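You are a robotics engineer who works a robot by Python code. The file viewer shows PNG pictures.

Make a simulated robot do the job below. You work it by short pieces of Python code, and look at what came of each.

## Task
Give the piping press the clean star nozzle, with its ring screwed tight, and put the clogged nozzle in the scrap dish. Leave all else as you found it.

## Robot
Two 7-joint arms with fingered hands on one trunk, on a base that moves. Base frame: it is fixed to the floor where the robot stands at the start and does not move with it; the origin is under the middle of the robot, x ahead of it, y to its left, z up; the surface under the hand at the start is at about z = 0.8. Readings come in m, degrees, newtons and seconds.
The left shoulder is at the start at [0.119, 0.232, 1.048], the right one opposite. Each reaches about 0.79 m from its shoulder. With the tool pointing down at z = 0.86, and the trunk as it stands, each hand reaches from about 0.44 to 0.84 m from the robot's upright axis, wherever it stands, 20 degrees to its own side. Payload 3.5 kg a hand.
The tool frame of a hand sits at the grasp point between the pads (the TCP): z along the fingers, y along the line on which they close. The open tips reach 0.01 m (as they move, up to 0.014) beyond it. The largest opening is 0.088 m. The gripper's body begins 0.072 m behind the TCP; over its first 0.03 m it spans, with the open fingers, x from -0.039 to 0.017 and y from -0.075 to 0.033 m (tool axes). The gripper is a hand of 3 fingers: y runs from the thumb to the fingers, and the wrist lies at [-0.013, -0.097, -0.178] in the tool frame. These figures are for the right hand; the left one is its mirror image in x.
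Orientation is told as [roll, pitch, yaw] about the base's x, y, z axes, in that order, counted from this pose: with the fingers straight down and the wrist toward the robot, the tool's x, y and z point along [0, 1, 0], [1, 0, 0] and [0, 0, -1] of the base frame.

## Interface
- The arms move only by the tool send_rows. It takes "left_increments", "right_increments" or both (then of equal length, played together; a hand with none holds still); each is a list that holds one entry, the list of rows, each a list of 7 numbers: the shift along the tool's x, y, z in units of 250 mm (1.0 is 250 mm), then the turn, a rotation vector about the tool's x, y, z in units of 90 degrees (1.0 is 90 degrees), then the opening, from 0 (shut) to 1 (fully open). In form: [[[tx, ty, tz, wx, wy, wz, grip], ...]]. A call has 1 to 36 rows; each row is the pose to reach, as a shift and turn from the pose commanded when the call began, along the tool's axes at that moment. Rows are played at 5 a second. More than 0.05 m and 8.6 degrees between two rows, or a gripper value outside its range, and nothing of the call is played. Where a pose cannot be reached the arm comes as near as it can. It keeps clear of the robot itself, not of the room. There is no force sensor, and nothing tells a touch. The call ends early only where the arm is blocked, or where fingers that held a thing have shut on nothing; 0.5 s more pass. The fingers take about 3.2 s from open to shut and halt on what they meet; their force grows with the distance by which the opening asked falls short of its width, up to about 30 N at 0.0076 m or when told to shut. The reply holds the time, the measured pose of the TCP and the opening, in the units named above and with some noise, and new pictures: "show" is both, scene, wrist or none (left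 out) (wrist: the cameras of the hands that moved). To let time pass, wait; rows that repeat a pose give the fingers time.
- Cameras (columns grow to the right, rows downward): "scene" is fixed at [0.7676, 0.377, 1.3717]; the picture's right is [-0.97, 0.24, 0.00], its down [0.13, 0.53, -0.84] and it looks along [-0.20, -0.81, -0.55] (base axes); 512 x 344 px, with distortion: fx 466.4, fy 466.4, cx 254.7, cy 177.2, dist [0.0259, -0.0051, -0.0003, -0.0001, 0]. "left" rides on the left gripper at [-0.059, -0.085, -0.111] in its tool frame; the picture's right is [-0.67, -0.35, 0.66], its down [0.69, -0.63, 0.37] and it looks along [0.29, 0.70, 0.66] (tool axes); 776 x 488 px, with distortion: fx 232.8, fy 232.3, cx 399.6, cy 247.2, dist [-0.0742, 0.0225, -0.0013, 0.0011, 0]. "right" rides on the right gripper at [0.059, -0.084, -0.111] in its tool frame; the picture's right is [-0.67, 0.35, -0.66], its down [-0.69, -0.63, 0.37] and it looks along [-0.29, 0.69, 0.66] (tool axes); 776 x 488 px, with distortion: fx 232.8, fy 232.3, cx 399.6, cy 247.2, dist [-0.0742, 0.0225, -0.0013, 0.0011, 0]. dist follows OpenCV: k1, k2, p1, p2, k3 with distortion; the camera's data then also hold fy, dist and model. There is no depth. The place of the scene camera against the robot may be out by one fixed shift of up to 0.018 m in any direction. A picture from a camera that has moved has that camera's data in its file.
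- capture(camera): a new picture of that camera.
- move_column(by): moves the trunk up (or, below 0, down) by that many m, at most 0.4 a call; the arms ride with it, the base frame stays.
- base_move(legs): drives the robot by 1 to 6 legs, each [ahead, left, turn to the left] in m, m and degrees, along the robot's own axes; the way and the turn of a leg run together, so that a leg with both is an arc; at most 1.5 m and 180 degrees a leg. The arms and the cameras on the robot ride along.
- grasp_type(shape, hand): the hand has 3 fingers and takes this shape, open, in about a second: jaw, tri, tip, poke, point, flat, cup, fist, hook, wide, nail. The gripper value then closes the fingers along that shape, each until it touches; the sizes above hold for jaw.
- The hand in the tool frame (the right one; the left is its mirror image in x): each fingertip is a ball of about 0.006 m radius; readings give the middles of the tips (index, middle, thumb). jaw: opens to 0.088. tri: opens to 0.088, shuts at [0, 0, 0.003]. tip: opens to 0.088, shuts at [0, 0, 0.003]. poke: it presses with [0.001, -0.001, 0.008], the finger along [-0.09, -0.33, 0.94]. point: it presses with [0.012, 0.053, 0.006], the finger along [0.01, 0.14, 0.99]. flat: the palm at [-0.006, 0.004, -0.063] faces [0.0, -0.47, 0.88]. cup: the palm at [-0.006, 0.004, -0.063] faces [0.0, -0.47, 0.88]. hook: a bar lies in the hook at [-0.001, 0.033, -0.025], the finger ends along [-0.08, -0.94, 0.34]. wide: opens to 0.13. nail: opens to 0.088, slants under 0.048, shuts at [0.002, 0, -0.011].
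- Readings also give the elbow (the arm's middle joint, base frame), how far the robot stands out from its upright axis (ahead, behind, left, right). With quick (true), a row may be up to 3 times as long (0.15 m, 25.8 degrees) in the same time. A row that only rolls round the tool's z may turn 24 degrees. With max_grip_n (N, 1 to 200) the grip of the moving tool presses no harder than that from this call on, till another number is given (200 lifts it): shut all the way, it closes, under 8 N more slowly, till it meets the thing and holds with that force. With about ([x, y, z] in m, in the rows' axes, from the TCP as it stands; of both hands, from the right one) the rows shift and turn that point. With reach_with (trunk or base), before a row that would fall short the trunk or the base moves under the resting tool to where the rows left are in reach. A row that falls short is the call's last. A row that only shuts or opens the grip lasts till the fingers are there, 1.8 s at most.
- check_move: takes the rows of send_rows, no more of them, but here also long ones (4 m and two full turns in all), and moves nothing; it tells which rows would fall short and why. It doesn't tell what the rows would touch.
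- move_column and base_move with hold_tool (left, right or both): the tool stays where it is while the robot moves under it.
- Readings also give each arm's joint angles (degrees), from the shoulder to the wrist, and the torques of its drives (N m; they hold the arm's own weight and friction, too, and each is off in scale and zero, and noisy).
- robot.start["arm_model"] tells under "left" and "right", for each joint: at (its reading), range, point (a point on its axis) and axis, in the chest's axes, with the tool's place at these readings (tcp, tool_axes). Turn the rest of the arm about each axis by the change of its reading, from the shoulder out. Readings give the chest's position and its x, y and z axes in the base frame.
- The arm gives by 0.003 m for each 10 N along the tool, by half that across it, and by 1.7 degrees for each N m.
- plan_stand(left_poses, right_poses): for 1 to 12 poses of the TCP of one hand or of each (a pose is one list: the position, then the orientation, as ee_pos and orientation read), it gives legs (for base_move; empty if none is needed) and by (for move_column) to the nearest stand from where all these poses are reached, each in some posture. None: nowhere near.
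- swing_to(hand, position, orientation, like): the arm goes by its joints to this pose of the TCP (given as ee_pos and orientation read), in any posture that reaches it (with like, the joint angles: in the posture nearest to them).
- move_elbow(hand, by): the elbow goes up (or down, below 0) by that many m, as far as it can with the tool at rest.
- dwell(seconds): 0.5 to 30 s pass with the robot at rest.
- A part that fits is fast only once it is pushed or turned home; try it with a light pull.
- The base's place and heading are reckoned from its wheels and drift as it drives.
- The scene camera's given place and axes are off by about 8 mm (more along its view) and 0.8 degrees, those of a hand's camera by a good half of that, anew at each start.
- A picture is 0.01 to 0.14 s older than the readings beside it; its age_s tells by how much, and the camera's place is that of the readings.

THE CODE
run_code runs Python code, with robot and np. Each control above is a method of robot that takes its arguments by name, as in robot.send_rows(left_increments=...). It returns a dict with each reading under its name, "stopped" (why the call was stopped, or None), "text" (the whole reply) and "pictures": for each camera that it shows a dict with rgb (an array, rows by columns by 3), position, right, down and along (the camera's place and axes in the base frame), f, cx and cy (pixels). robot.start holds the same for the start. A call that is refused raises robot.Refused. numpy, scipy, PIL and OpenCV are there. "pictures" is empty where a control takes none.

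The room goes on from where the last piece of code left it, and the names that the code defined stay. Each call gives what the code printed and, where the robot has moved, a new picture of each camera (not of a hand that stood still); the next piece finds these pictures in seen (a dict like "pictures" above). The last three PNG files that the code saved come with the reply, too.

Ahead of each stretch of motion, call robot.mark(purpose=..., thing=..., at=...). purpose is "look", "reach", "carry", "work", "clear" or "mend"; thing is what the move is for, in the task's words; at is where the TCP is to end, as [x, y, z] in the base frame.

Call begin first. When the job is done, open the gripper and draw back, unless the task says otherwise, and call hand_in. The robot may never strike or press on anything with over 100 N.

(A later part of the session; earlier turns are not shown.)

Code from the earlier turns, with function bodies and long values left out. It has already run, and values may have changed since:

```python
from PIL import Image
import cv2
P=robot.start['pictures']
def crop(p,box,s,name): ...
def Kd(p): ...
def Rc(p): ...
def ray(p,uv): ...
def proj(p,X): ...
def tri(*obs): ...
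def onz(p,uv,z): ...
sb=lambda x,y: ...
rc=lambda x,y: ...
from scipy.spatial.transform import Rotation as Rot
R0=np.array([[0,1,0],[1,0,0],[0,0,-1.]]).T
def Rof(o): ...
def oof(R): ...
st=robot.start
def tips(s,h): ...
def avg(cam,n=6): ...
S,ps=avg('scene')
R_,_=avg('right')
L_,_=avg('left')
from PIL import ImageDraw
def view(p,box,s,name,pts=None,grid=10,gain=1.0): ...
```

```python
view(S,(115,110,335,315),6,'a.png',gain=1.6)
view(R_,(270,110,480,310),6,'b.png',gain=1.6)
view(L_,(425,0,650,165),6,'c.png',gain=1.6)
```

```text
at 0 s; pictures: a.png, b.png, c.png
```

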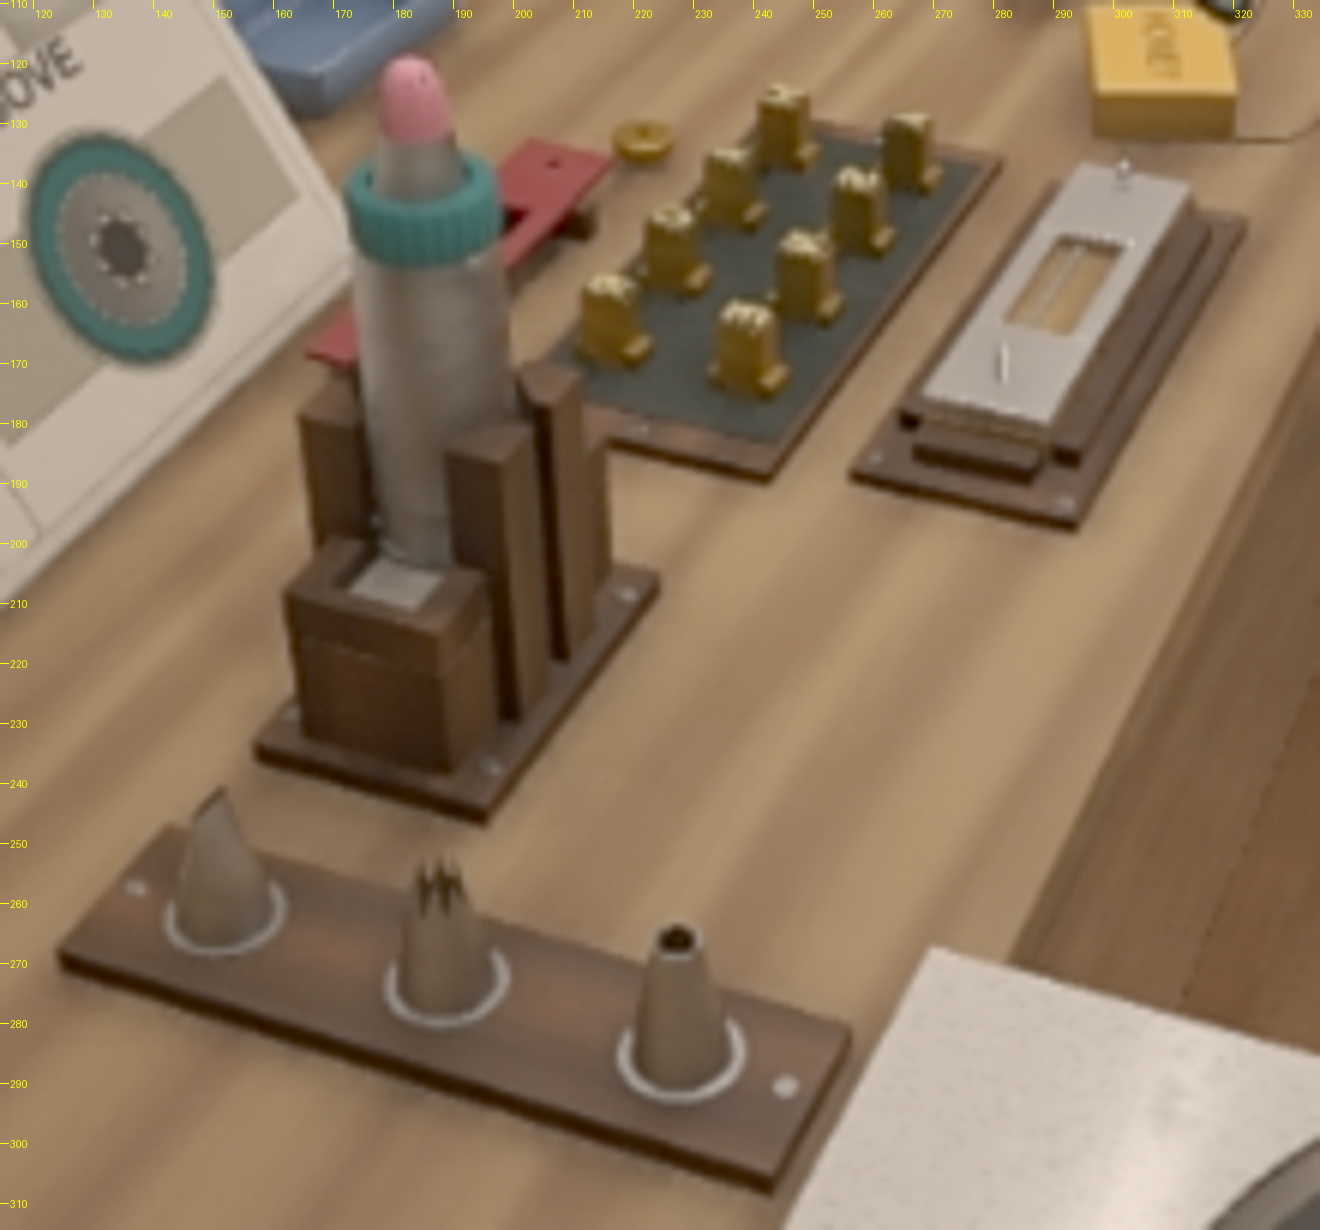

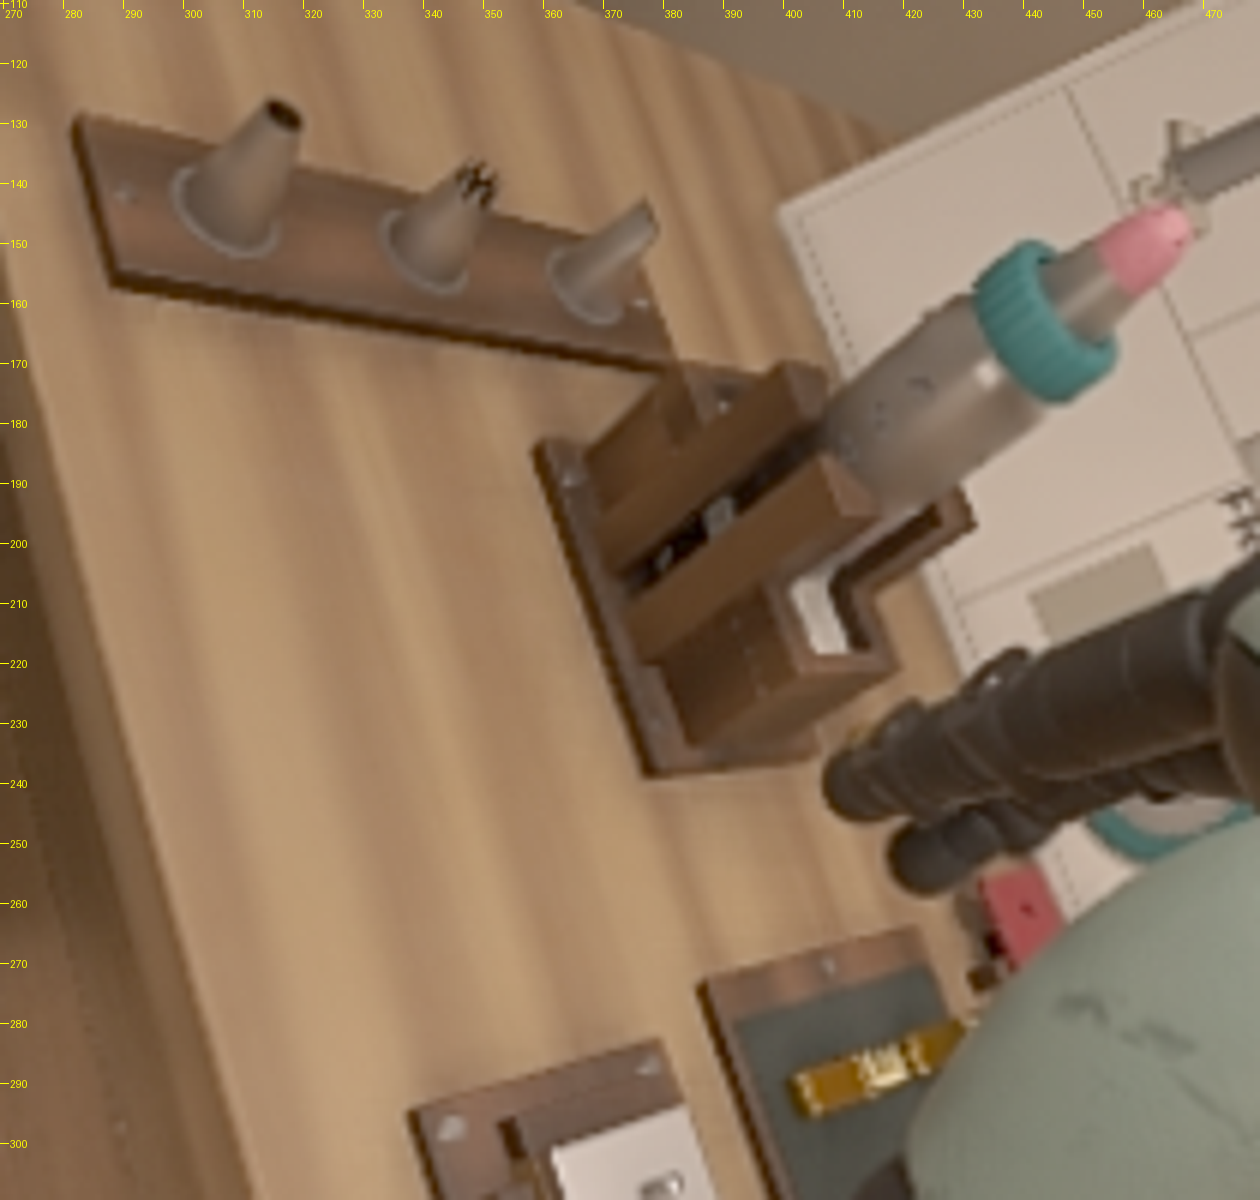

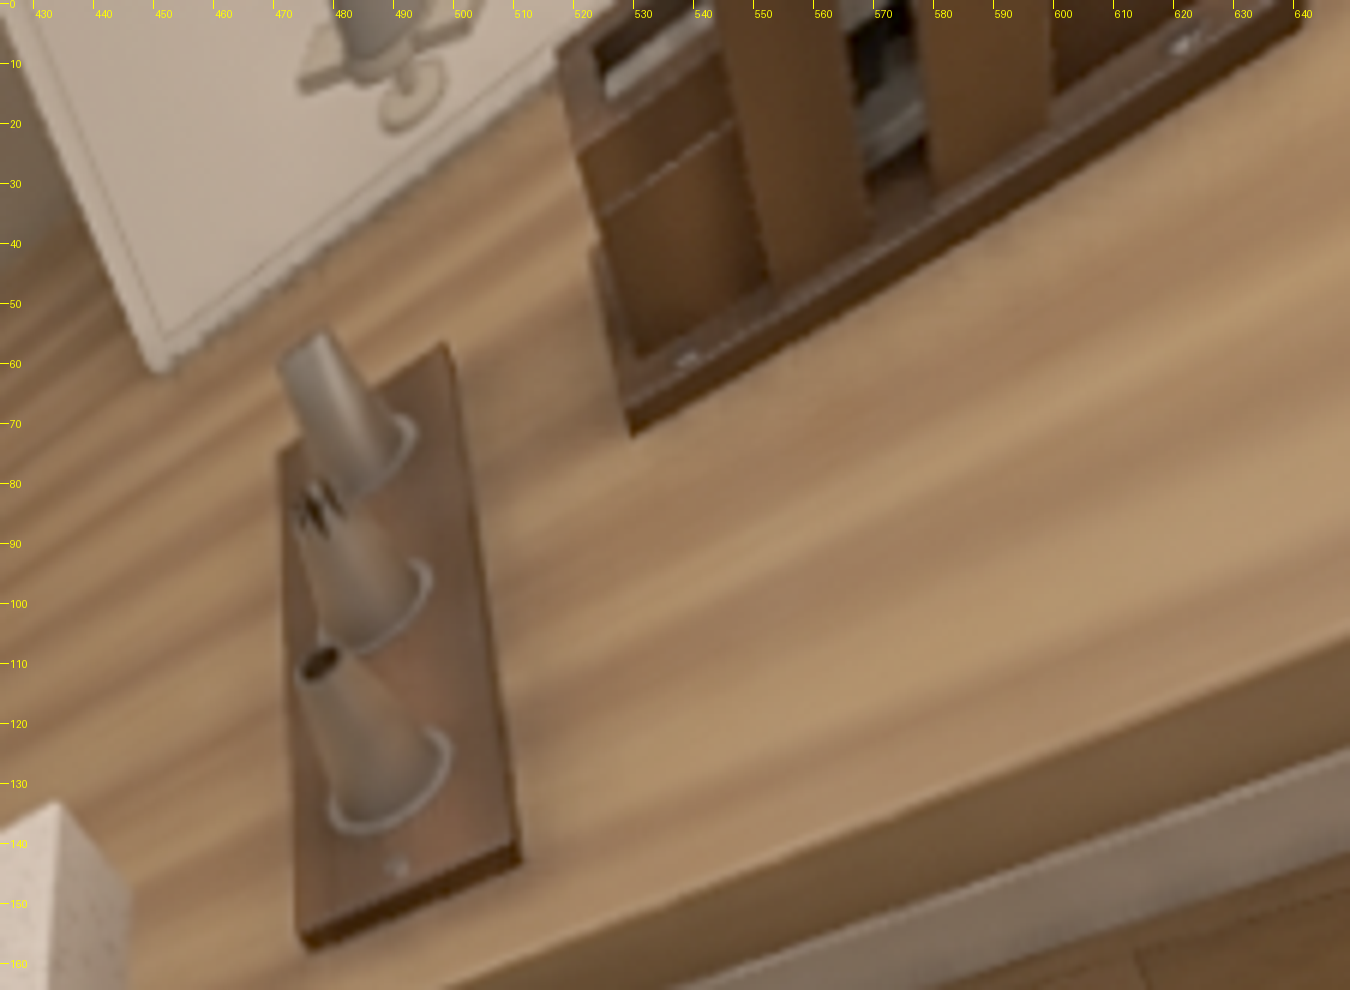

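```python
from scipy.optimize import least_squares
def U(box,s): return lambda x,y:(box[0]+x/s-.5,box[1]+y/s-.5)
a=U((115,110),6);b=U((270,110),6);c=U((425,0),6)
PIC={'S0':('scene',S),'R0':('right',R_),'L0':('left',L_)}
OBS=[]
def add(n,**k):
    for p,uv in k.items(): OBS.append((n,p,np.array(uv,float)))
add('rs1',S0=a(786,1086),R0=b(125,193),L0=c(397,867))
add('rs2',S0=a(136,888),R0=b(638,302))
add('rtip',S0=a(677,940),R0=b(283,115),L0=c(320,663))
add('stip',S0=a(438,875),R0=b(480,180),L0=c(317,503))
add('ss1',S0=a(492,768),R0=b(571,473),L0=c(688,359))
add('ss2',S0=a(627,594),R0=b(655,724),L0=c(1183,44))
add('hs1',S0=a(1065,503),R0=b(451,1128))
add('hs2',S0=a(876,457),R0=b(649,1068))
add('ts1',S0=a(645,428),R0=b(829,965))
add('cc',S0=a(932,946),L0=c(58,801))
add('pink',S0=a(410,57),R0=b(1187,213))
add('rc1',S0=a(850,1029),R0=b(118,273),L0=c(515,840))
add('rc2',S0=a(773,1174),R0=b(84,114),L0=c(298,932))
add('nut',S0=a(643,133),R0=(330+548/4-.5,230+471/4-.5))
add('pin1',S0=a(1003,346),R0=(382,306.5))
add('pin2',S0=a(1124,162),R0=(330+341/4-.5,230+690/4-.5))
add('cardbl',S0=(48.4,271.3),R0=b(778,211),L0=c(155,373))
KN=[] # known points: (X,pic,uv,sigma)
tr,tl=tips(st,'right'),tips(st,'left')
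KN+=[(tr[0],'R0',(412.7,240),1),(tr[1],'R0',(423.7,252.3),1),(tl[0],'L0',(387,238.6),1),(tl[1],'L0',(376,251.3),1),
     (tr[0],'S0',(319,110),1.5),(tl[1],'S0',(407.5,280.7),1.5),(tr[2],'S0',(371,103),2)]
CAL={k:np.zeros(6) for k in('scene','right','left')}
def cor(p,cam,cal=None):
    e=(cal or CAL)[cam]; R=Rc(p); q=dict(p)
    R=Rot.from_matrix(R).as_matrix()
    q['position']=np.array(p['position'])+R@e[:3]
    R2=R@Rot.from_rotvec(e[3:]).as_matrix()
    q['right'],q['down'],q['along']=R2.T
    return q
def ba():
    names=sorted({o[0] for o in OBS})
    X0=[tri(*[(PIC[p][1],uv) for n,p,uv in OBS if n==m])[0] for m in names]
    def un(x): return {k:x[6*i:6*i+6] for i,k in enumerate(CAL)},dict(zip(names,x[18:].reshape(-1,3)))
    def f(x):
        cal,X=un(x); cp={k:cor(p,cam,cal) for k,(cam,p) in PIC.items()}
        r=[(proj(cp[p],X[n])[0]-uv)/.5 for n,p,uv in OBS]
        r+=[(proj(cp[p],Y)[0]-uv)/s for Y,p,uv,s in KN]
        r+=[cal['scene']/np.array([.012]*3+[.012]*3),cal['right']/np.array([.003]*3+[.006]*3),cal['left']/np.array([.003]*3+[.006]*3)]
        r+=[np.array([X['rs1'][2]-X['rs2'][2],X['ss1'][2]-X['ss2'][2],X['hs1'][2]-X['hs2'][2]])/.0005]
        return np.concatenate(r)
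    s=least_squares(f,np.concatenate([np.zeros(18),np.ravel(X0)]),x_scale=.01,loss='soft_l1')
    cal,X=un(s.x); CAL.update(cal); print(s.cost,{k:v.round(4) for k,v in cal.items()})
    return X
X=ba()
for k,v in X.items(): print(k,v.round(4))
Sc,Rr,Ll=cor(S,'scene'),cor(R_,'right'),cor(L_,'left')
def top(p,z,xr=(0.0,1.1),yr=(-1.1,0.4),res=.0015):
    xs=np.arange(xr[1],xr[0],-res);ys=np.arange(yr[1],yr[0],-res)
    G=np.stack(np.meshgrid(xs,ys,indexing='ij'),-1);G=np.dstack([G,np.full(G.shape[:2],z)])
    uv=proj(p,G.reshape(-1,3)).reshape(len(xs),len(ys),2).astype(np.float32)
    uv[((G-p['position'])@p['along'])<0.02]=-1
    im=Image.fromarray(cv2.remap(p['rgb'],uv[...,0],uv[...,1],cv2.INTER_CUBIC));d=ImageDraw.Draw(im)
    g=.1 if res>.0005 else .01
    for x in np.arange(np.ceil(xr[0]/g)*g,xr[1],g):
        d.line([0,(xr[1]-x)/res,im.width,(xr[1]-x)/res],fill=(90,140,90));d.text((2,(xr[1]-x)/res),'%.2f'%x)
    for y in np.arange(np.ceil(yr[0]/g)*g,yr[1],g):
        d.line([(yr[1]-y)/res,0,(yr[1]-y)/res,im.height],fill=(90,140,90));d.text(((yr[1]-y)/res,2),'%.2f'%y)
    return im
top(Sc,.805).save('a.png');top(Rr,.805).save('b.png');top(Ll,.91,yr=(-.7,.8)).save('c.png')
```

```text
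11.02140899241847 {'scene': array([ 0.0098,  0.0103,  0.0047, -0.0043,  0.0067,  0.0025]), 'right': array([-0.0023, -0.001 , -0.0058,  0.0014, -0.0008,  0.0009]), 'left': array([ 0.0005, -0.0003,  0.0039, -0.0051, -0.0006, -0.0014])}
cardbl [ 0.9503 -0.2418  0.8071]
cc [ 0.6257 -0.061   0.9102]
hs1 [ 0.4956 -0.3529  0.8098]
hs2 [ 0.5506 -0.3932  0.8099]
nut [ 0.586  -0.6411  0.8141]
pin1 [ 0.5047 -0.3983  0.846 ]
pin2 [ 0.4211 -0.513   0.8461]
pink [ 0.704  -0.318   1.0185]
rc1 [ 0.6254 -0.1357  0.8094]
rc2 [ 0.6577 -0.0918  0.8105]
rs1 [ 0.6472 -0.1175  0.8115]
rs2 [ 0.8078 -0.2337  0.8115]
rtip [ 0.6715 -0.135   0.8533]
ss1 [ 0.7035 -0.2614  0.8116]
ss2 [ 0.6494 -0.3351  0.8116]
stip [ 0.7273 -0.1761  0.8499]
ts1 [ 0.626  -0.4293  0.8124]
at 0 s; pictures: a.png, b.png, c.png
```

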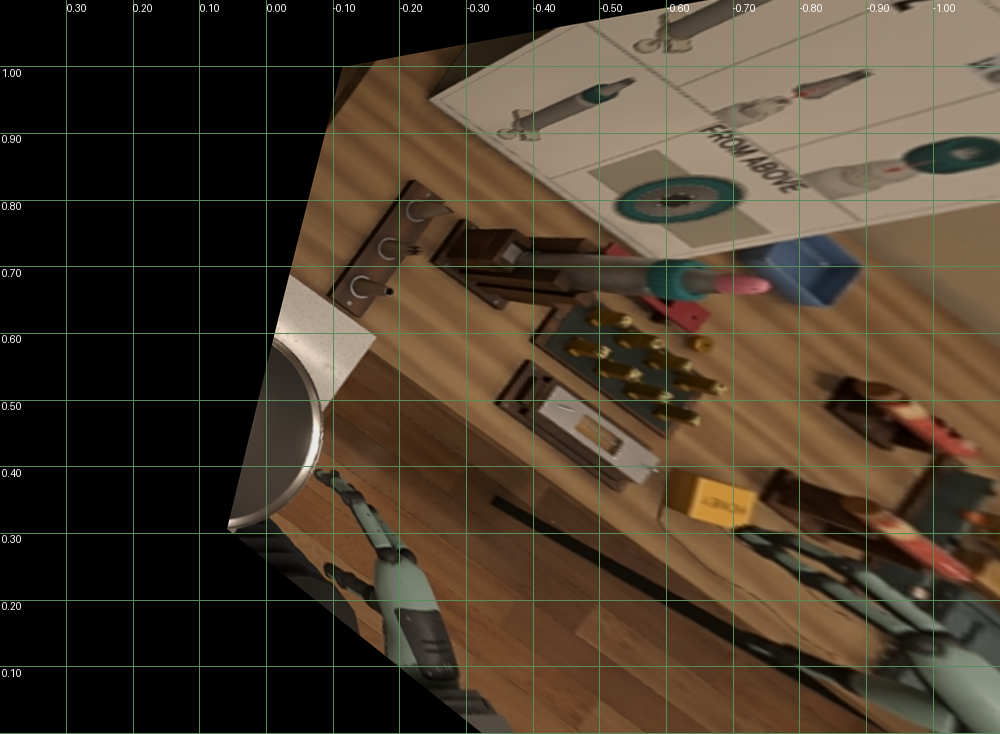

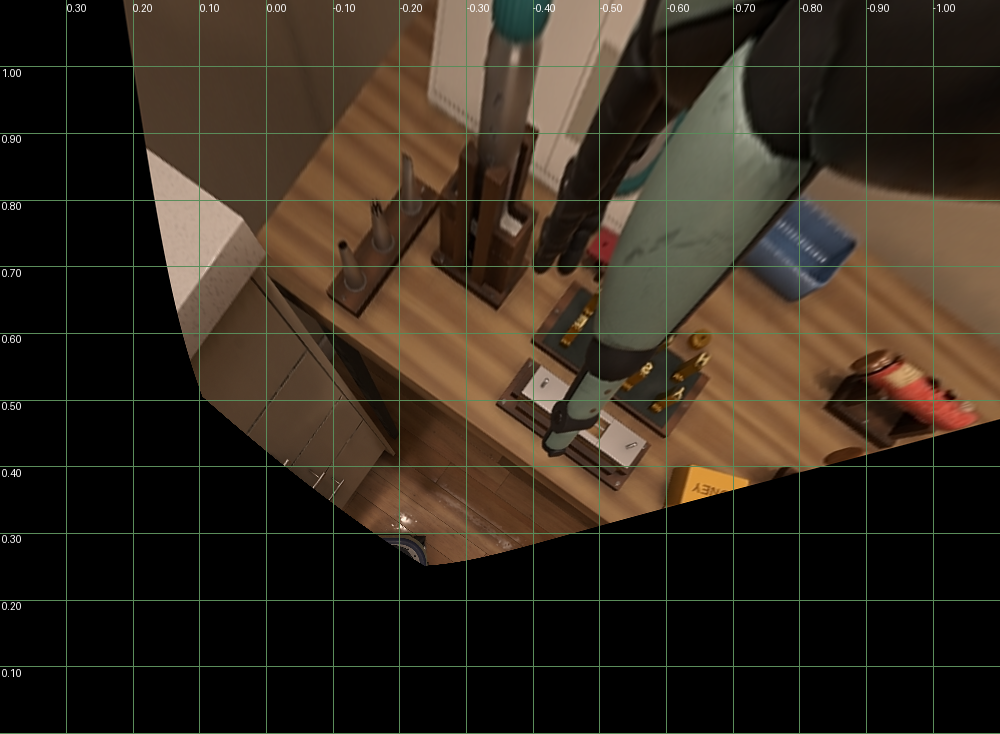

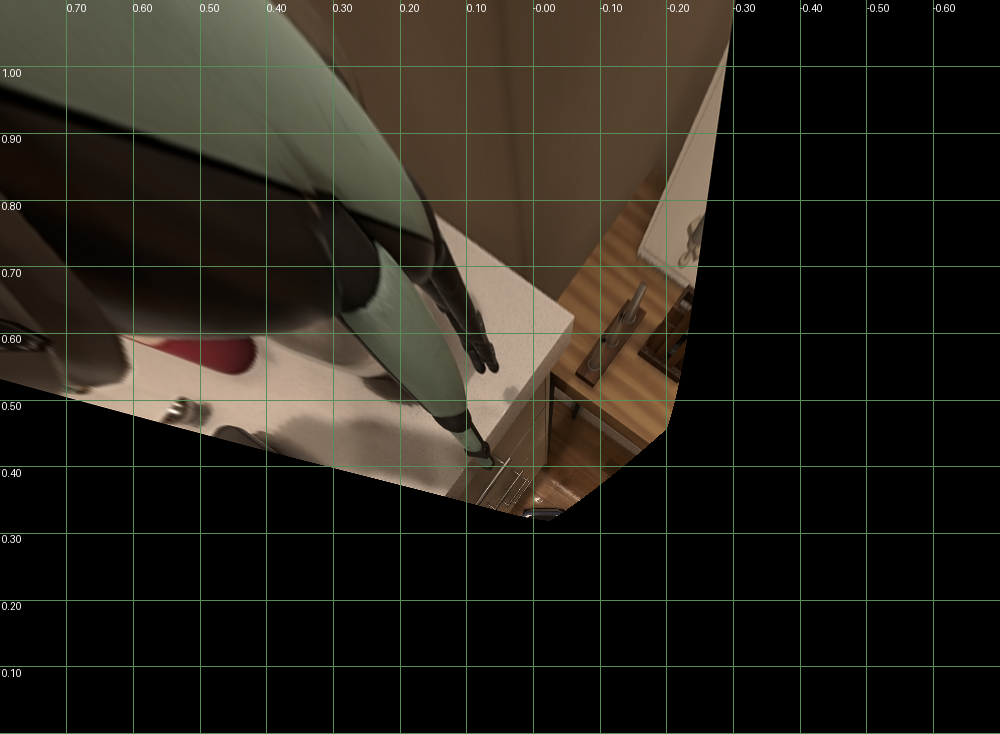

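```python
AM=robot.start['arm_model']
def fk(h,q,full=False):
    m=AM[h];R=np.eye(3);t=np.zeros(3);pts=[];axs=[]
    for i in range(7):
        a=np.array(m['axis'][i]);a=a/np.linalg.norm(a);p=np.array(m['point'][i])
        pts.append(R@p+t);axs.append(R@a)
        Ri=cv2.Rodrigues(a*np.radians(q[i]-m['at'][i]))[0]
        t=t+R@(p-Ri@p);R=R@Ri
    Tt=Rot.from_matrix(np.array(m['tool_axes']).T).as_matrix()
    return R@np.array(m['tcp'])+t,R@Tt,np.array(pts),np.array(axs)
def chest(s): return np.array(s['chest position']),np.array(s['chest axes']).T
cp,cR=chest(st)
for h in('left','right'):
    p,R,pts,_=fk(h,st[h+'_joint angles']);print(cp+cR@p,oof(cR@R));print((pts@cR.T+cp).round(3))
th=np.arctan2(*(X['rs2']-X['rs1'])[[1,0]]);print(np.degrees(th))
eu=np.array([np.cos(th),np.sin(th),0]);ev=np.array([-np.sin(th),np.cos(th),0])
uv_=lambda p:np.array([p@eu,p@ev,p[2]]).round(3)
for z in(.05,.2,.3):
    print(z,[onz(Rr,q,z)[:2] for q in[(0,347),(60,370),(88,392),(120,396),(85,420),(20,485)]],[onz(Ll,q,z)[:2] for q in[(602,452),(620,440),(700,402),(740,395),(775,400)]])
print('dish',[uv_(onz(Sc,sb(*q),.828)) for q in[(290,50),(405,75),(280,160),(205,100)]])
print('dish R',[uv_(onz(Rr,(330+x/4,230+y/4),.828)) for x,y in[(722,505),(755,465),(705,325),(660,350)]])
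print('card top',uv_(tri((Sc,(104,34)),(Rr,(600,260)))[0]))
print('pot',[[onz(Sc,q,z) for q in[(300,344),(385,287),(512,344)]] for z in(1.0,1.05)])
view(L_,(130,150,420,488),3,'a.png',gain=1.4,grid=20)
view(S,(140,85,210,140),14,'b.png',gain=1.4)
```

```text
[0.4385062  0.04177409 0.96770177] [-0.06216638 -0.1895291   0.01327504]
[[0.094 0.173 1.026]
 [0.119 0.232 1.048]
 [0.195 0.272 1.076]
 [0.384 0.339 1.147]
 [0.388 0.243 1.153]
 [0.341 0.055 1.145]
 [0.374 0.055 1.101]]
[ 0.41434499 -0.31826054  1.01326275] [-0.0259236  -0.18422487  0.06967363]
[[ 0.094 -0.173  1.026]
 [ 0.112 -0.238  1.029]
 [ 0.088 -0.302  1.088]
 [ 0.06  -0.451  1.237]
 [ 0.152 -0.423  1.236]
 [ 0.317 -0.331  1.191]
 [ 0.35  -0.331  1.147]]
-35.881327799462085
0.05 [array([0.2272, 0.0607]), array([ 0.2218, -0.0508]), array([ 0.2044, -0.1335]), array([ 0.2181, -0.1929]), array([ 0.1632, -0.1831]), array([ 0.0724, -0.2062])] [array([0.214 , 0.1801]), array([0.2211, 0.1184]), array([ 0.2299, -0.0968]), array([ 0.221, -0.165]), array([ 0.2028, -0.1975])]
0.2 [array([0.2415, 0.0162]), array([ 0.2369, -0.0797]), array([ 0.222 , -0.1509]), array([ 0.2337, -0.2019]), array([ 0.1865, -0.1935]), array([ 0.1083, -0.2134])] [array([0.2353, 0.1511]), array([0.2414, 0.0984]), array([ 0.2489, -0.0852]), array([ 0.2413, -0.1434]), array([ 0.2257, -0.1711])]
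0.3 [array([ 0.2511, -0.0135]), array([ 0.2469, -0.099 ]), array([ 0.2336, -0.1624]), array([ 0.2441, -0.208 ]), array([ 0.202 , -0.2004]), array([ 0.1323, -0.2182])] [array([0.2495, 0.1317]), array([0.2549, 0.0851]), array([ 0.2615, -0.0775]), array([ 0.2548, -0.1291]), array([ 0.241 , -0.1536])]
dish [array([ 1.059, -0.268,  0.828]), array([ 0.984, -0.263,  0.828]), array([ 0.994, -0.149,  0.828]), array([ 1.067, -0.195,  0.828])]
dish R [array([ 0.995, -0.264,  0.828]), array([ 1.061, -0.267,  0.828]), array([ 1.073, -0.17 ,  0.828]), array([ 0.995, -0.162,  0.828])]
card top [ 1.094 -0.102  1.063]
pot [[array([0.652, 0.128, 1.   ]), array([0.5445, 0.0833, 1.    ]), array([0.4657, 0.1733, 1.    ])], [array([0.6668, 0.1631, 1.05  ]), array([0.5742, 0.1246, 1.05  ]), array([0.5063, 0.2021, 1.05  ])]]
at 0 s; pictures: a.png, b.png
```

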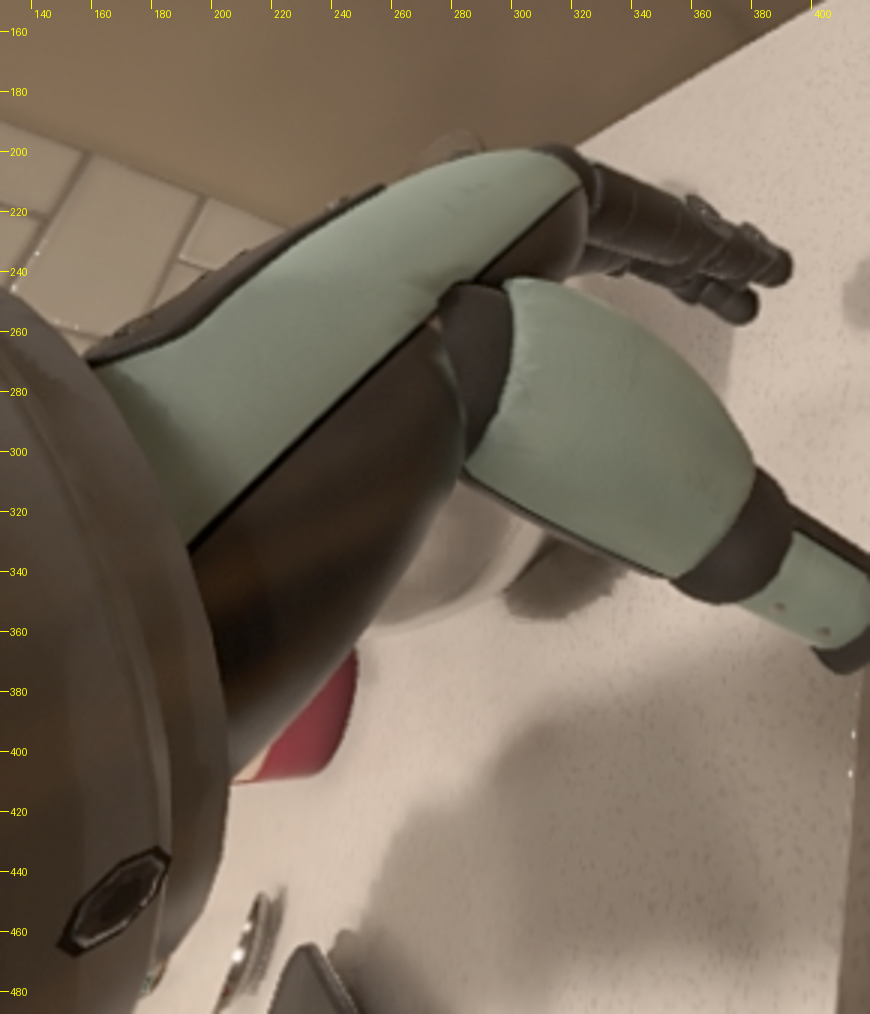

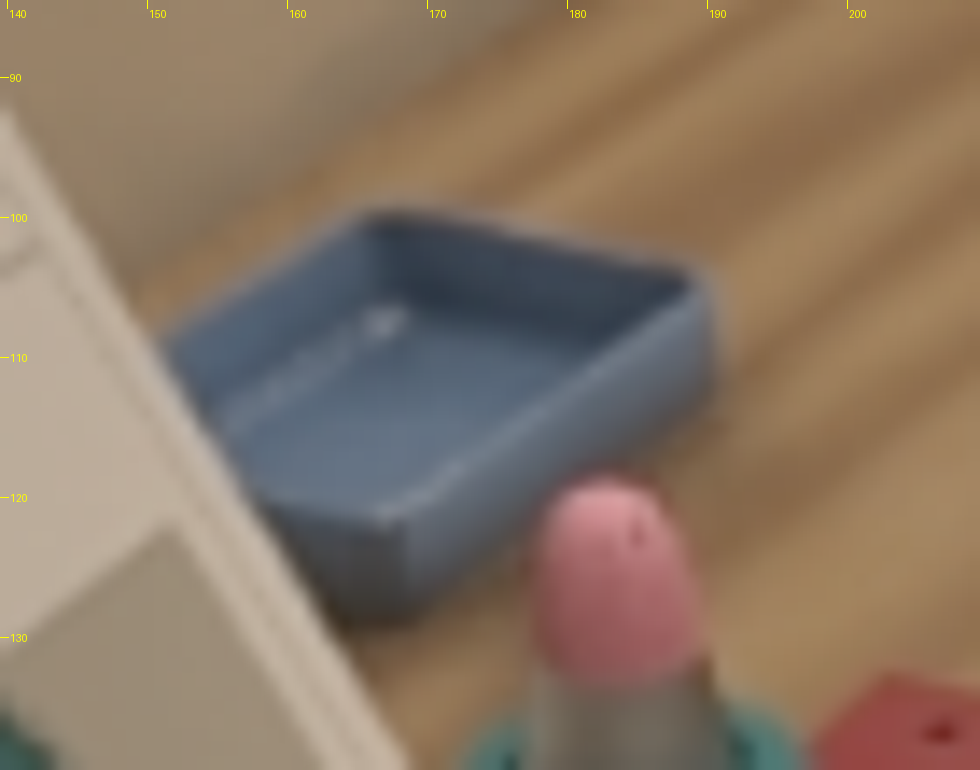

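```python
W=lambda u,v,z:u*eu+v*ev+np.array([0,0,z])
thd=np.degrees(th)
def ik(h,p,R,q0,it=60,pull=.0):
    q=np.array(q0,float);rg=np.array(AM[h]['range']);lo,hi=rg[:,0]+3,rg[:,1]-3;mid=rg.mean(1);hw=(rg[:,1]-rg[:,0])/2
    for k in range(it):
        t,Rq,pts,ax=fk(h,q)
        e=np.r_[p-t,.25*cv2.Rodrigues(R@Rq.T)[0].ravel()]
        if np.linalg.norm(e)<2e-4 and (k>6 or not pull): break
        J=np.vstack([np.cross(ax,t-pts).T,.25*ax.T])
        w=np.ones(7)
        for _ in range(2):
            Jw=J*w;Ji=(Jw.T@np.linalg.inv(Jw@Jw.T+1e-5*np.eye(6)))*w[:,None]
            dq=Ji@e
            if pull and k<5: dq+=(np.eye(7)-Ji@J)@(-pull*((q-mid)/hw)**5)
            bad=((q<=lo)&(dq<0))|((q>=hi)&(dq>0))
            if not bad.any():break
            w[bad]=0
        dq=np.degrees(dq);dq*=min(1,12/np.abs(dq).max())
        q=np.clip(q+dq,lo,hi)
    return q,np.linalg.norm(e)
def chest_at(u,v,hd,dz=0,tilt=16.7):
    Rz=Rot.from_euler('z',hd,degrees=True).as_matrix()
    return W(u,v,0)+Rz@np.array([.06,0,1.036+dz]),Rz@Rot.from_euler('y',tilt,degrees=True).as_matrix()
def ikw(h,C,p,o,q0,**k): return ik(h,C[1].T@(np.array(p)-C[0]),C[1].T@Rof(o),q0,**k)
def track(h,C,q,p,o,n=12):
    t,R,_,_=fk(h,q);p0=C[0]+C[1]@t;o0=oof(C[1]@R)
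    for s in np.linspace(0,1,n+1)[1:]:
        q,e=ikw(h,C,p0+s*(np.array(p)-p0),o0+s*(np.array(o)-o0),q,pull=.2)
    return q,e
ring=np.array([.704,-.318,.975]);star=np.array([.7273,-.1761,.83]);dish=W(1.028,-.207,.835)
def yawrange(h,C,hd):
    q0,e=track(h,C,st[h+'_joint angles'],ring,[0,0,hd]);out=[]
    for sg in(-1,1):
        q=q0;y=0
        while abs(y)<200:
            q2,e=ikw(h,C,ring,[0,0,hd+y+sg*6],q,pull=.2)
            if e>1e-3 or np.abs(q2-q).max()>35:break
            q=q2;y+=sg*6
        out.append(hd+y)
    return np.round(out)
for u,v,hd in[(.15,-.05,thd),(.22,-.05,thd),(.22,-.12,thd),(.26,-.05,thd)]:
  for dz,tilt in[(0,16.7),(.1,12),(.2,8)]:
    C=chest_at(u,v,hd,dz,tilt)
    print(u,v,dz,'L',yawrange('left',C,hd),'R',yawrange('right',C,hd),'dish',round(track('right',C,st['right_joint angles'],dish,[0,0,thd])[1],4),'star',round(track('right',C,st['right_joint angles'],star,[0,0,10])[1],4))
r=robot.plan_stand(left_poses=[[*ring,0,0,y] for y in(-130,-80,-30,20)],right_poses=[[*dish,0,0,thd],[*star,0,0,10],[.704,-.318,1.0,0,0,10]])
print(r)
```

```text
0.15 -0.05 0 L [-144.   60.] R [-36. -36.] dish 0.2443 star 0.5855
0.15 -0.05 0.1 L [-162.   60.] R [-36. -36.] dish 0.2934 star 0.4315
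0.15 -0.05 0.2 L [-192.   60.] R [-36. -36.] dish 0.3581 star 0.4862
0.22 -0.05 0 L [-138.   54.] R [-36. -36.] dish 0.1892 star 0.5547
0.22 -0.05 0.1 L [-162.   48.] R [-36. -36.] dish 0.2412 star 0.4157
0.22 -0.05 0.2 L [-198.   12.] R [-36. -36.] dish 0.3095 star 0.4706
0.22 -0.12 0 L [-132.   54.] R [-36. -36.] dish 0.3245 star 0.6545
0.22 -0.12 0.1 L [-150.   48.] R [-36. -36.] dish 0.2733 star 0.4768
0.22 -0.12 0.2 L [-186.   24.] R [-36. -36.] dish 0.3387 star 0.5287
0.26 -0.05 0 L [-138.   48.] R [-36. -36.] dish 0.2001 star 0.5687
0.26 -0.05 0.1 L [-162.   36.] R [-36. -36.] dish 0.2127 star 0.4096
0.26 -0.05 0.2 L [-210.    6.] R [-36. -36.] dish 0.2832 star 0.4644
{'stopped': None, 'text': 'legs: [[0.3, -0.225, 0.0]]\nby: 0.0', 'legs': [[0.3, -0.225, 0.0]], 'by': 0.0, 'pictures': {}}
at 0 s; pictures: scene
```

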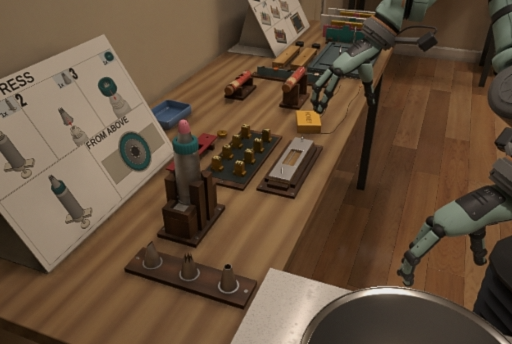

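```python
C=chest_at(.24,-.05,thd)
h='right';q=np.array(st['right_joint angles'])
t,R,_,_=fk(h,q);p0=C[0]+C[1]@t;o0=oof(C[1]@R);print(uv_(p0),o0)
for s in np.linspace(0,1,13)[1:]:
    q,e=ikw(h,C,p0+s*(dish-p0),[0,0,thd],q,pull=.0);print(q.round(),round(e,4))
rng=np.random.default_rng(0);rg=np.array(AM[h]['range'])
for nm,p,y in[('dish',dish,thd),('star',star,10),('press',ring,10)]:
    print(nm)
    for i in range(14):
        q,e=ikw(h,C,p,[0,0,y],rng.uniform(rg[:,0],rg[:,1]),it=150)
        if e<.03:print(q.round(),round(e,4),uv_(C[0]+C[1]@fk(h,q)[2][3]))
```

```text
[ 0.655 -0.367  1.014] [ -0.07248816  -0.22292587 -35.81039058]
[ 38. 136.  -9. 131. 119. -53.  63.] 0.0
[ 19. 136.   5. 126. 114. -50.  67.] 0.0
[  4. 141.  15. 121. 111. -43.  68.] 0.0
[ -9. 144.  24. 114. 109. -42.  70.] 0.0
[-24. 144.  39. 107. 105. -46.  72.] 0.0
[-44. 144.  60.  99. 101. -55.  74.] 0.0001
[-63. 144.  82.  94.  94. -61.  74.] 0.0159
[-63. 144.  90.  92.  88. -60.  73.] 0.0448
[-63. 144.  76.  92.  85. -47.  73.] 0.1242
[-63. 144.  85.  90.  81. -47.  72.] 0.1075
[-63. 144.  72.  92.  80. -37.  74.] 0.14
[-63. 144.  81.  89.  74. -37.  73.] 0.1739
dish
[ 107.   17. -144.    5.  -41.   58.  169.] 0.0223 [ 0.659 -0.244  1.014]
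[114.   0. 125.  37. -81. -53.  -3.] 0.0001 [ 0.648 -0.188  1.048]
[ 103.   16.  -24.    5. -161.   63.  169.] 0.0176 [ 0.659 -0.239  1.041]
[ 103.   16.  -24.    5. -161.   63.  169.] 0.0176 [ 0.659 -0.239  1.041]
[  96.   31.  -61.   37. -138.   68. -169.] 0.0001 [ 0.659 -0.314  1.014]
[  98.   32.  -68.   37. -131.   65. -167.] 0.0001 [ 0.66  -0.315  1.022]
[ 108.   33. -102.   37.  -98.   53. -161.] 0.0002 [ 0.661 -0.307  1.059]
[ 118.   26. -143.   36.  153.  -39.   33.] 0.0001 [ 0.659 -0.272  1.09 ]
[  98.   32.  -66.   37. -133.   66. -168.] 0.0 [ 0.66  -0.315  1.019]
[ 103.   16.  -24.    5. -161.   63.  169.] 0.0176 [ 0.659 -0.239  1.041]
[ 88.  18.  -8.  36.  39. -81.  38.] 0.0001 [ 0.653 -0.277  0.968]
star
[101. -20. -53.  48.  62. -82.  62.] 0.0001 [ 0.569 -0.073  0.979]
[101. -20. -53.  48.  62. -81.  62.] 0.0 [ 0.569 -0.073  0.979]
press
[ 106.    2.  -38.   66. -161.  107.  169.] 0.0252 [ 0.637 -0.162  1.031]
[110.  10. -52.  74.  91. -97.  67.] 0.0 [ 0.648 -0.189  1.057]
[ 167.    2. -142.   73. -161.  -30.   -1.] 0.0 [ 0.501 -0.104  1.257]
[ 167.    2. -142.   73. -161.  -30.   -1.] 0.0 [ 0.501 -0.104  1.257]
at 0 s; pictures: none, as the robot has not moved
```

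```python
def circ3(P3):
    P3=np.array(P3);A=np.c_[2*P3[:,:2],np.ones(len(P3))];s=np.linalg.lstsq(A,(P3[:,:2]**2).sum(1),rcond=None)[0];return s[:2],np.sqrt(s[2]+s[0]**2+s[1]**2)
def circle(c,r,z,n=60):
    t=np.linspace(0,2*np.pi,n,endpoint=False);return np.c_[c[0]+r*np.cos(t),c[1]+r*np.sin(t),np.full(n,z)]
pts=[]
for z in(1.0,1.05):
    c_,r_=circ3([onz(Sc,q,z) for q in[(300,344),(334,300),(385,286),(440,293),(511,338)]]);print(z,c_,r_);pts+=list(proj(Ll,circle(c_,r_,z)))+list(proj(Ll,circle(c_,r_,.91,30)))
view(L_,(130,130,420,420),4,'a.png',pts,gain=1.4,grid=20)
qn=np.array([105,25,-55,75,90,-90,70.])
for u,v,hd in[(.2,-.06,0),(.24,-.06,0),(.24,-.12,0),(.24,-.06,-12),(.24,-.12,-12),(.24,-.06,-20)]:
  for dz,tilt in[(0,16.7),(.08,13),(.15,10)]:
    C=chest_at(u,v,hd,dz,tilt)
    qd,ed=ikw('right',C,dish,[0,0,thd],qn,it=100,pull=.2);qs,es=ikw('right',C,star,[0,0,10],qn,it=100,pull=.2)
    print(u,v,hd,dz,'L',yawrange('left',C,-36),'dish',qd.round(),round(ed,3),'star',qs.round(),round(es,3))
```

```text
1.0 [0.56369716 0.18248222] 0.10330048183928459
1.05 [0.59070208 0.2099478 ] 0.08896264612765256
0.2 -0.06 0 0 L [-108   42] dish [ 58.  93. -50.  75.  89. -61.  61.] 0.0 star [ 91.  38. -66.  96.  76. -94.  96.] 0.0
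0.2 -0.06 0 0.08 L [-108   48] dish [ 51.  85. -55.  71.  80. -51.  63.] 0.0 star [ 79.  34. -70.  92.  63. -85.  94.] 0.0
0.2 -0.06 0 0.15 L [-108   42] dish [ 47.  77. -60.  63.  74. -42.  62.] 0.0 star [ 71.  29. -73.  85.  53. -76.  92.] 0.0
0.24 -0.06 0 0 L [-126   66] dish [ 55. 101. -53.  88.  87. -57.  70.] 0.0 star [ 92.  36. -68. 101.  77. -99. 105.] 0.0
0.24 -0.06 0 0.08 L [-132   66] dish [ 48.  92. -57.  85.  75. -49.  75.] 0.0 star [ 81.  32. -72.  97.  64. -91. 103.] 0.0
0.24 -0.06 0 0.15 L [-132   66] dish [ 44.  84. -62.  78.  65. -43.  77.] 0.0 star [ 71.  27. -76.  89.  53. -82. 100.] 0.0
0.24 -0.12 0 0 L [-126   72] dish [ 61.  93. -52.  89.  83. -68.  79.] 0.0 star [ 96.  26. -68.  85.  75. -94.  98.] 0.0
0.24 -0.12 0 0.08 L [-126   72] dish [ 54.  86. -57.  85.  72. -59.  82.] 0.0 star [ 85.  21. -72.  80.  64. -86.  96.] 0.0
0.24 -0.12 0 0.15 L [-126   72] dish [ 48.  77. -61.  78.  63. -52.  84.] 0.0 star [ 76.  16. -75.  72.  54. -76.  94.] 0.0
0.24 -0.06 -12 0 L [-144   54] dish [ 70.  77. -50.  79.  81. -74.  69.] 0.0 star [ 97.  19. -69.  85.  75. -92.  94.] 0.0
0.24 -0.06 -12 0.08 L [-162   60] dish [ 62.  71. -54.  75.  72. -63.  69.] 0.0 star [ 86.  14. -73.  81.  63. -84.  92.] 0.0
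0.24 -0.06 -12 0.15 L [-174   66] dish [ 56.  64. -59.  67.  65. -53.  69.] 0.0 star [ 77.   9. -77.  73.  53. -74.  89.] 0.0
0.24 -0.12 -12 0 L [-138   66] dish [ 75.  70. -53.  78.  78. -79.  76.] 0.0 star [101.   7. -68.  65.  73. -86.  85.] 0.0
0.24 -0.12 -12 0.08 L [-156   66] dish [ 67.  64. -57.  73.  69. -68.  76.] 0.0 star [ 91.   2. -73.  59.  63. -76.  83.] 0.0
0.24 -0.12 -12 0.15 L [-174   72] dish [ 61.  57. -61.  65.  62. -58.  75.] 0.0 star [ 82.  -4. -77.  48.  56. -65.  79.] 0.0
0.24 -0.06 -20 0 L [-144   54] dish [ 79.  62. -52.  70.  78. -77.  66.] 0.0 star [101.   7. -69.  73.  74. -87.  85.] 0.0
0.24 -0.06 -20 0.08 L [-156   60] dish [ 70.  56. -56.  65.  70. -66.  64.] 0.0 star [ 90.   2. -74.  68.  63. -77.  83.] 0.0
0.24 -0.06 -20 0.15 L [-174   66] dish [ 64.  49. -60.  56.  64. -55.  62.] 0.0 star [ 81.  -3. -78.  59.  55. -67.  80.] 0.0
at 0 s; pictures: a.png
```

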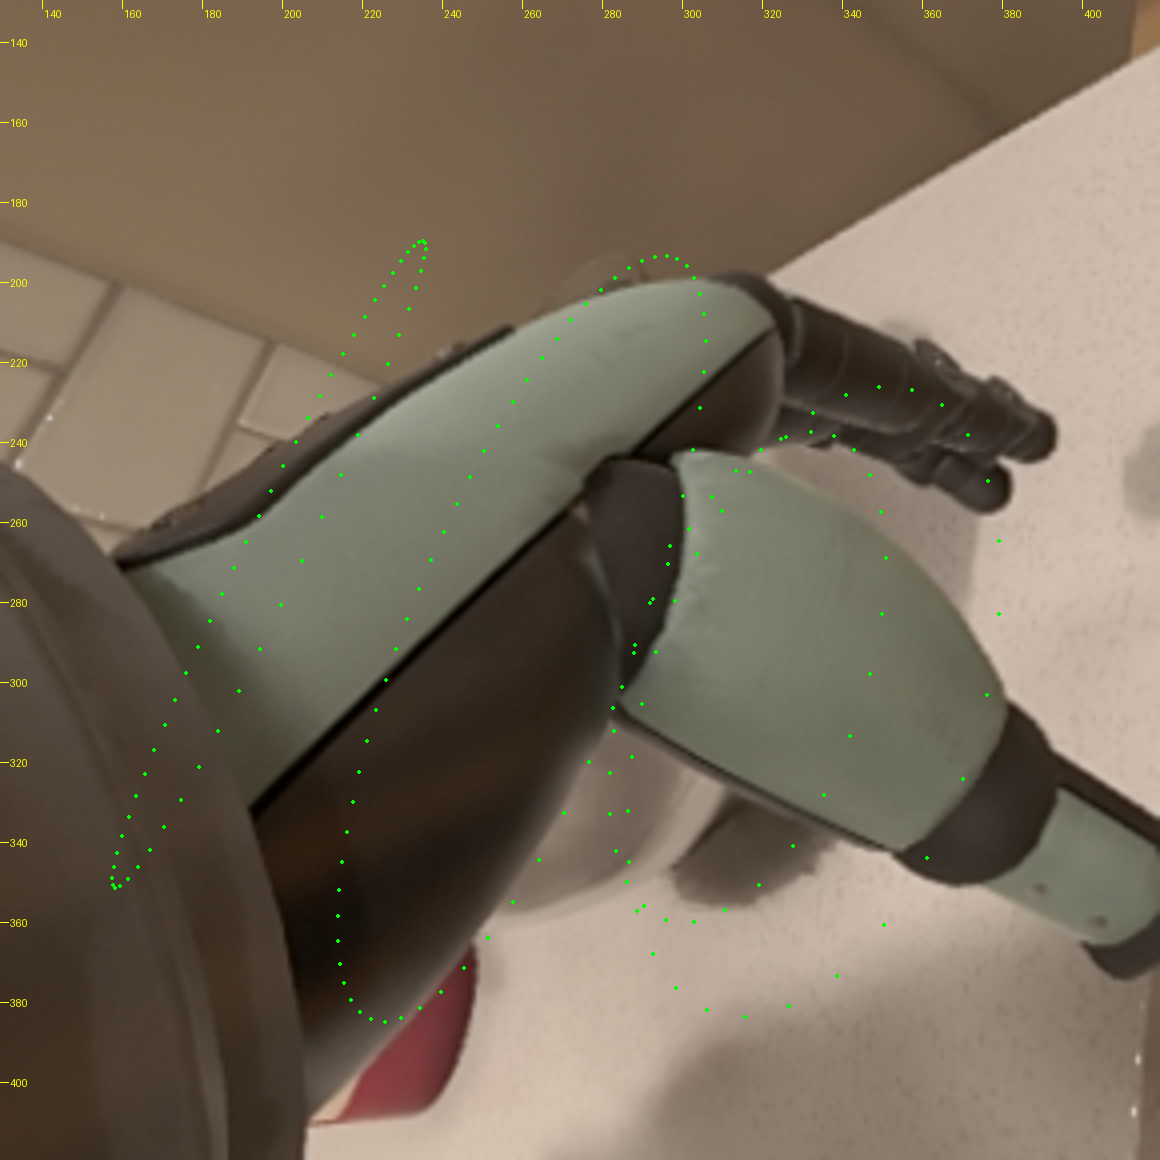

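```python
robot.mark(purpose='reach',thing='ring of the piping press',at=[0.586,-0.245,1.085])
r=robot.move_column(by=0.12);print(r['text'])
if r['stopped'] is None and r['left_ee_pos'][2]>1.06:
    r=robot.base_move(legs=[[0.164,-0.176,-12]]);print(r['text'])
cur=r
```

```text
t: 2.0
left_ee_pos: [0.4435, 0.0416, 1.0835]
left_orientation: [0.3, 0.3, 0.0]
left_width: 0.0877
left_shape: jaw
left_fingertips: [[-0.0055, 0.0478, 0.0021], [0.0092, 0.049, 0.0039], [0.0002, -0.0499, 0.0006]]
left_joint angles: [120.6, 51.6, -90.5, 121.5, 103.2, -91.6, 126.4]
left_joint torques: [8.43, 4.2, 3.58, -1.06, -0.18, -0.07, -0.07]
left_elbow: [0.3136, 0.3316, 1.3342]
right_ee_pos: [0.4189, -0.3184, 1.1281]
right_orientation: [-0.1, 0.1, 0.0]
right_width: 0.0875
right_shape: jaw
right_fingertips: [[0.0053, 0.0491, 0.0017], [-0.0093, 0.0497, 0.0024], [-0.0004, -0.0499, 0.0007]]
right_joint angles: [15.4, 134.8, -0.3, 126.1, 118.4, -49.4, 58.5]
right_joint torques: [4.49, 6.28, 4.5, -3.32, -0.08, 0.2, 0.08]
right_elbow: [0.0666, -0.4517, 1.3766]
trunk travel left (down, up): [-0.243, 0.212]
robot x, y, heading: [-0.0003, -0.0012, 0.1]
stands out: [0.507, 0.232, 0.394, 0.531]
chest position: [0.0078, -0.0017, 1.1657]
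chest axes: [[0.9925, 0.0001, -0.1222], [0.0, 1.0, 0.001], [0.1222, -0.001, 0.9925]]
t: 4.4
left_ee_pos: [0.5845, -0.2457, 1.0858]
left_orientation: [0.0, 0.1, -12.2]
left_width: 0.0877
left_shape: jaw
left_fingertips: [[-0.0055, 0.0478, 0.0021], [0.0092, 0.049, 0.0039], [0.0002, -0.0499, 0.0006]]
left_joint angles: [120.8, 51.8, -90.4, 121.9, 103.1, -91.6, 126.8]
left_joint torques: [8.83, 4.25, 3.33, -1.02, -0.29, -0.05, -0.07]
left_elbow: [0.5205, 0.0655, 1.3329]
right_ee_pos: [0.4847, -0.5934, 1.1301]
right_orientation: [-0.1, 0.0, -12.2]
right_width: 0.0875
right_shape: jaw
right_fingertips: [[0.0053, 0.0491, 0.0017], [-0.0093, 0.0497, 0.0024], [-0.0004, -0.0499, 0.0007]]
right_joint angles: [15.9, 134.8, -0.4, 126.1, 118.9, -49.8, 58.3]
right_joint torques: [4.74, 6.93, 4.5, -2.85, -0.07, 0.21, 0.12]
right_elbow: [0.1123, -0.6488, 1.3749]
trunk travel left (down, up): [-0.243, 0.212]
robot x, y, heading: [0.1464, -0.1908, -12.3]
stands out: [0.506, 0.245, 0.395, 0.532]
chest position: [0.1528, -0.1951, 1.1654]
chest axes: [[0.9698, -0.2112, -0.1224], [0.2129, 0.9771, 0.0013], [0.1193, -0.0273, 0.9925]]
at 4 s; pictures: scene, right, left
```

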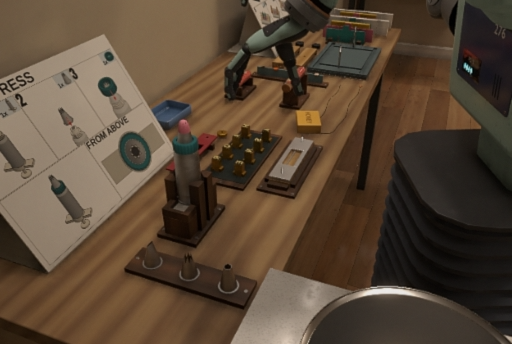

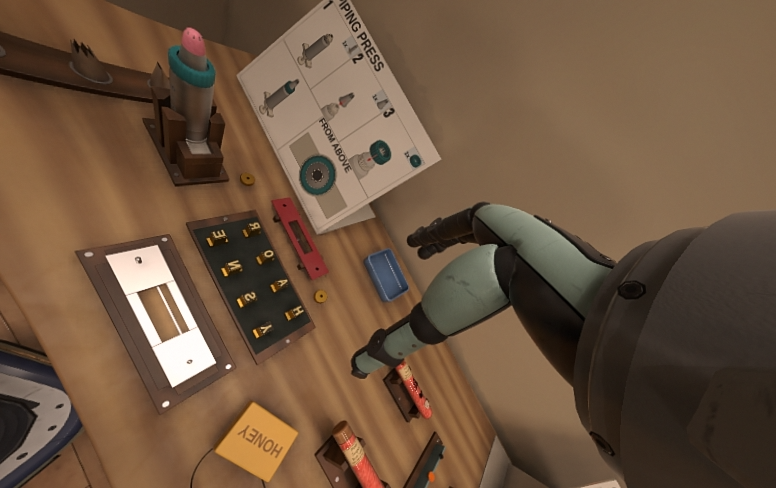

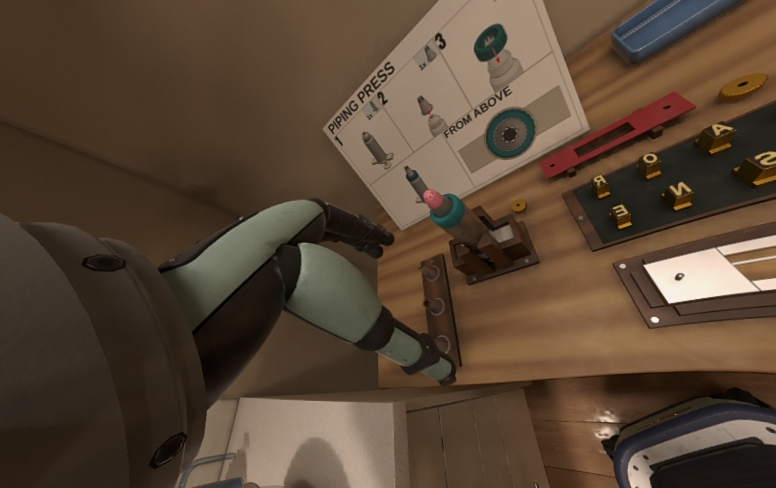

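```python
S1,_=avg('scene');R1,_=avg('right');L1,_=avg('left');st1=cur
print(S1['position'],S1['along'])
view(R1,(60,10,280,250),5,'a.png',gain=1.6,pts=proj(cor(R1,'right'),[X[k] for k in X]))
view(L1,(405,170,695,360),5,'b.png',gain=1.6,pts=proj(cor(L1,'left'),[X[k] for k in X]))
view(S1,(160,50,320,170),8,'c.png',gain=1.6,pts=proj(cor(S1,'scene'),tips(cur,'left')))
```

```text
[0.7676 0.377  1.3717] [-0.1979 -0.8133 -0.5472]
at 4 s; pictures: a.png, b.png, c.png
```

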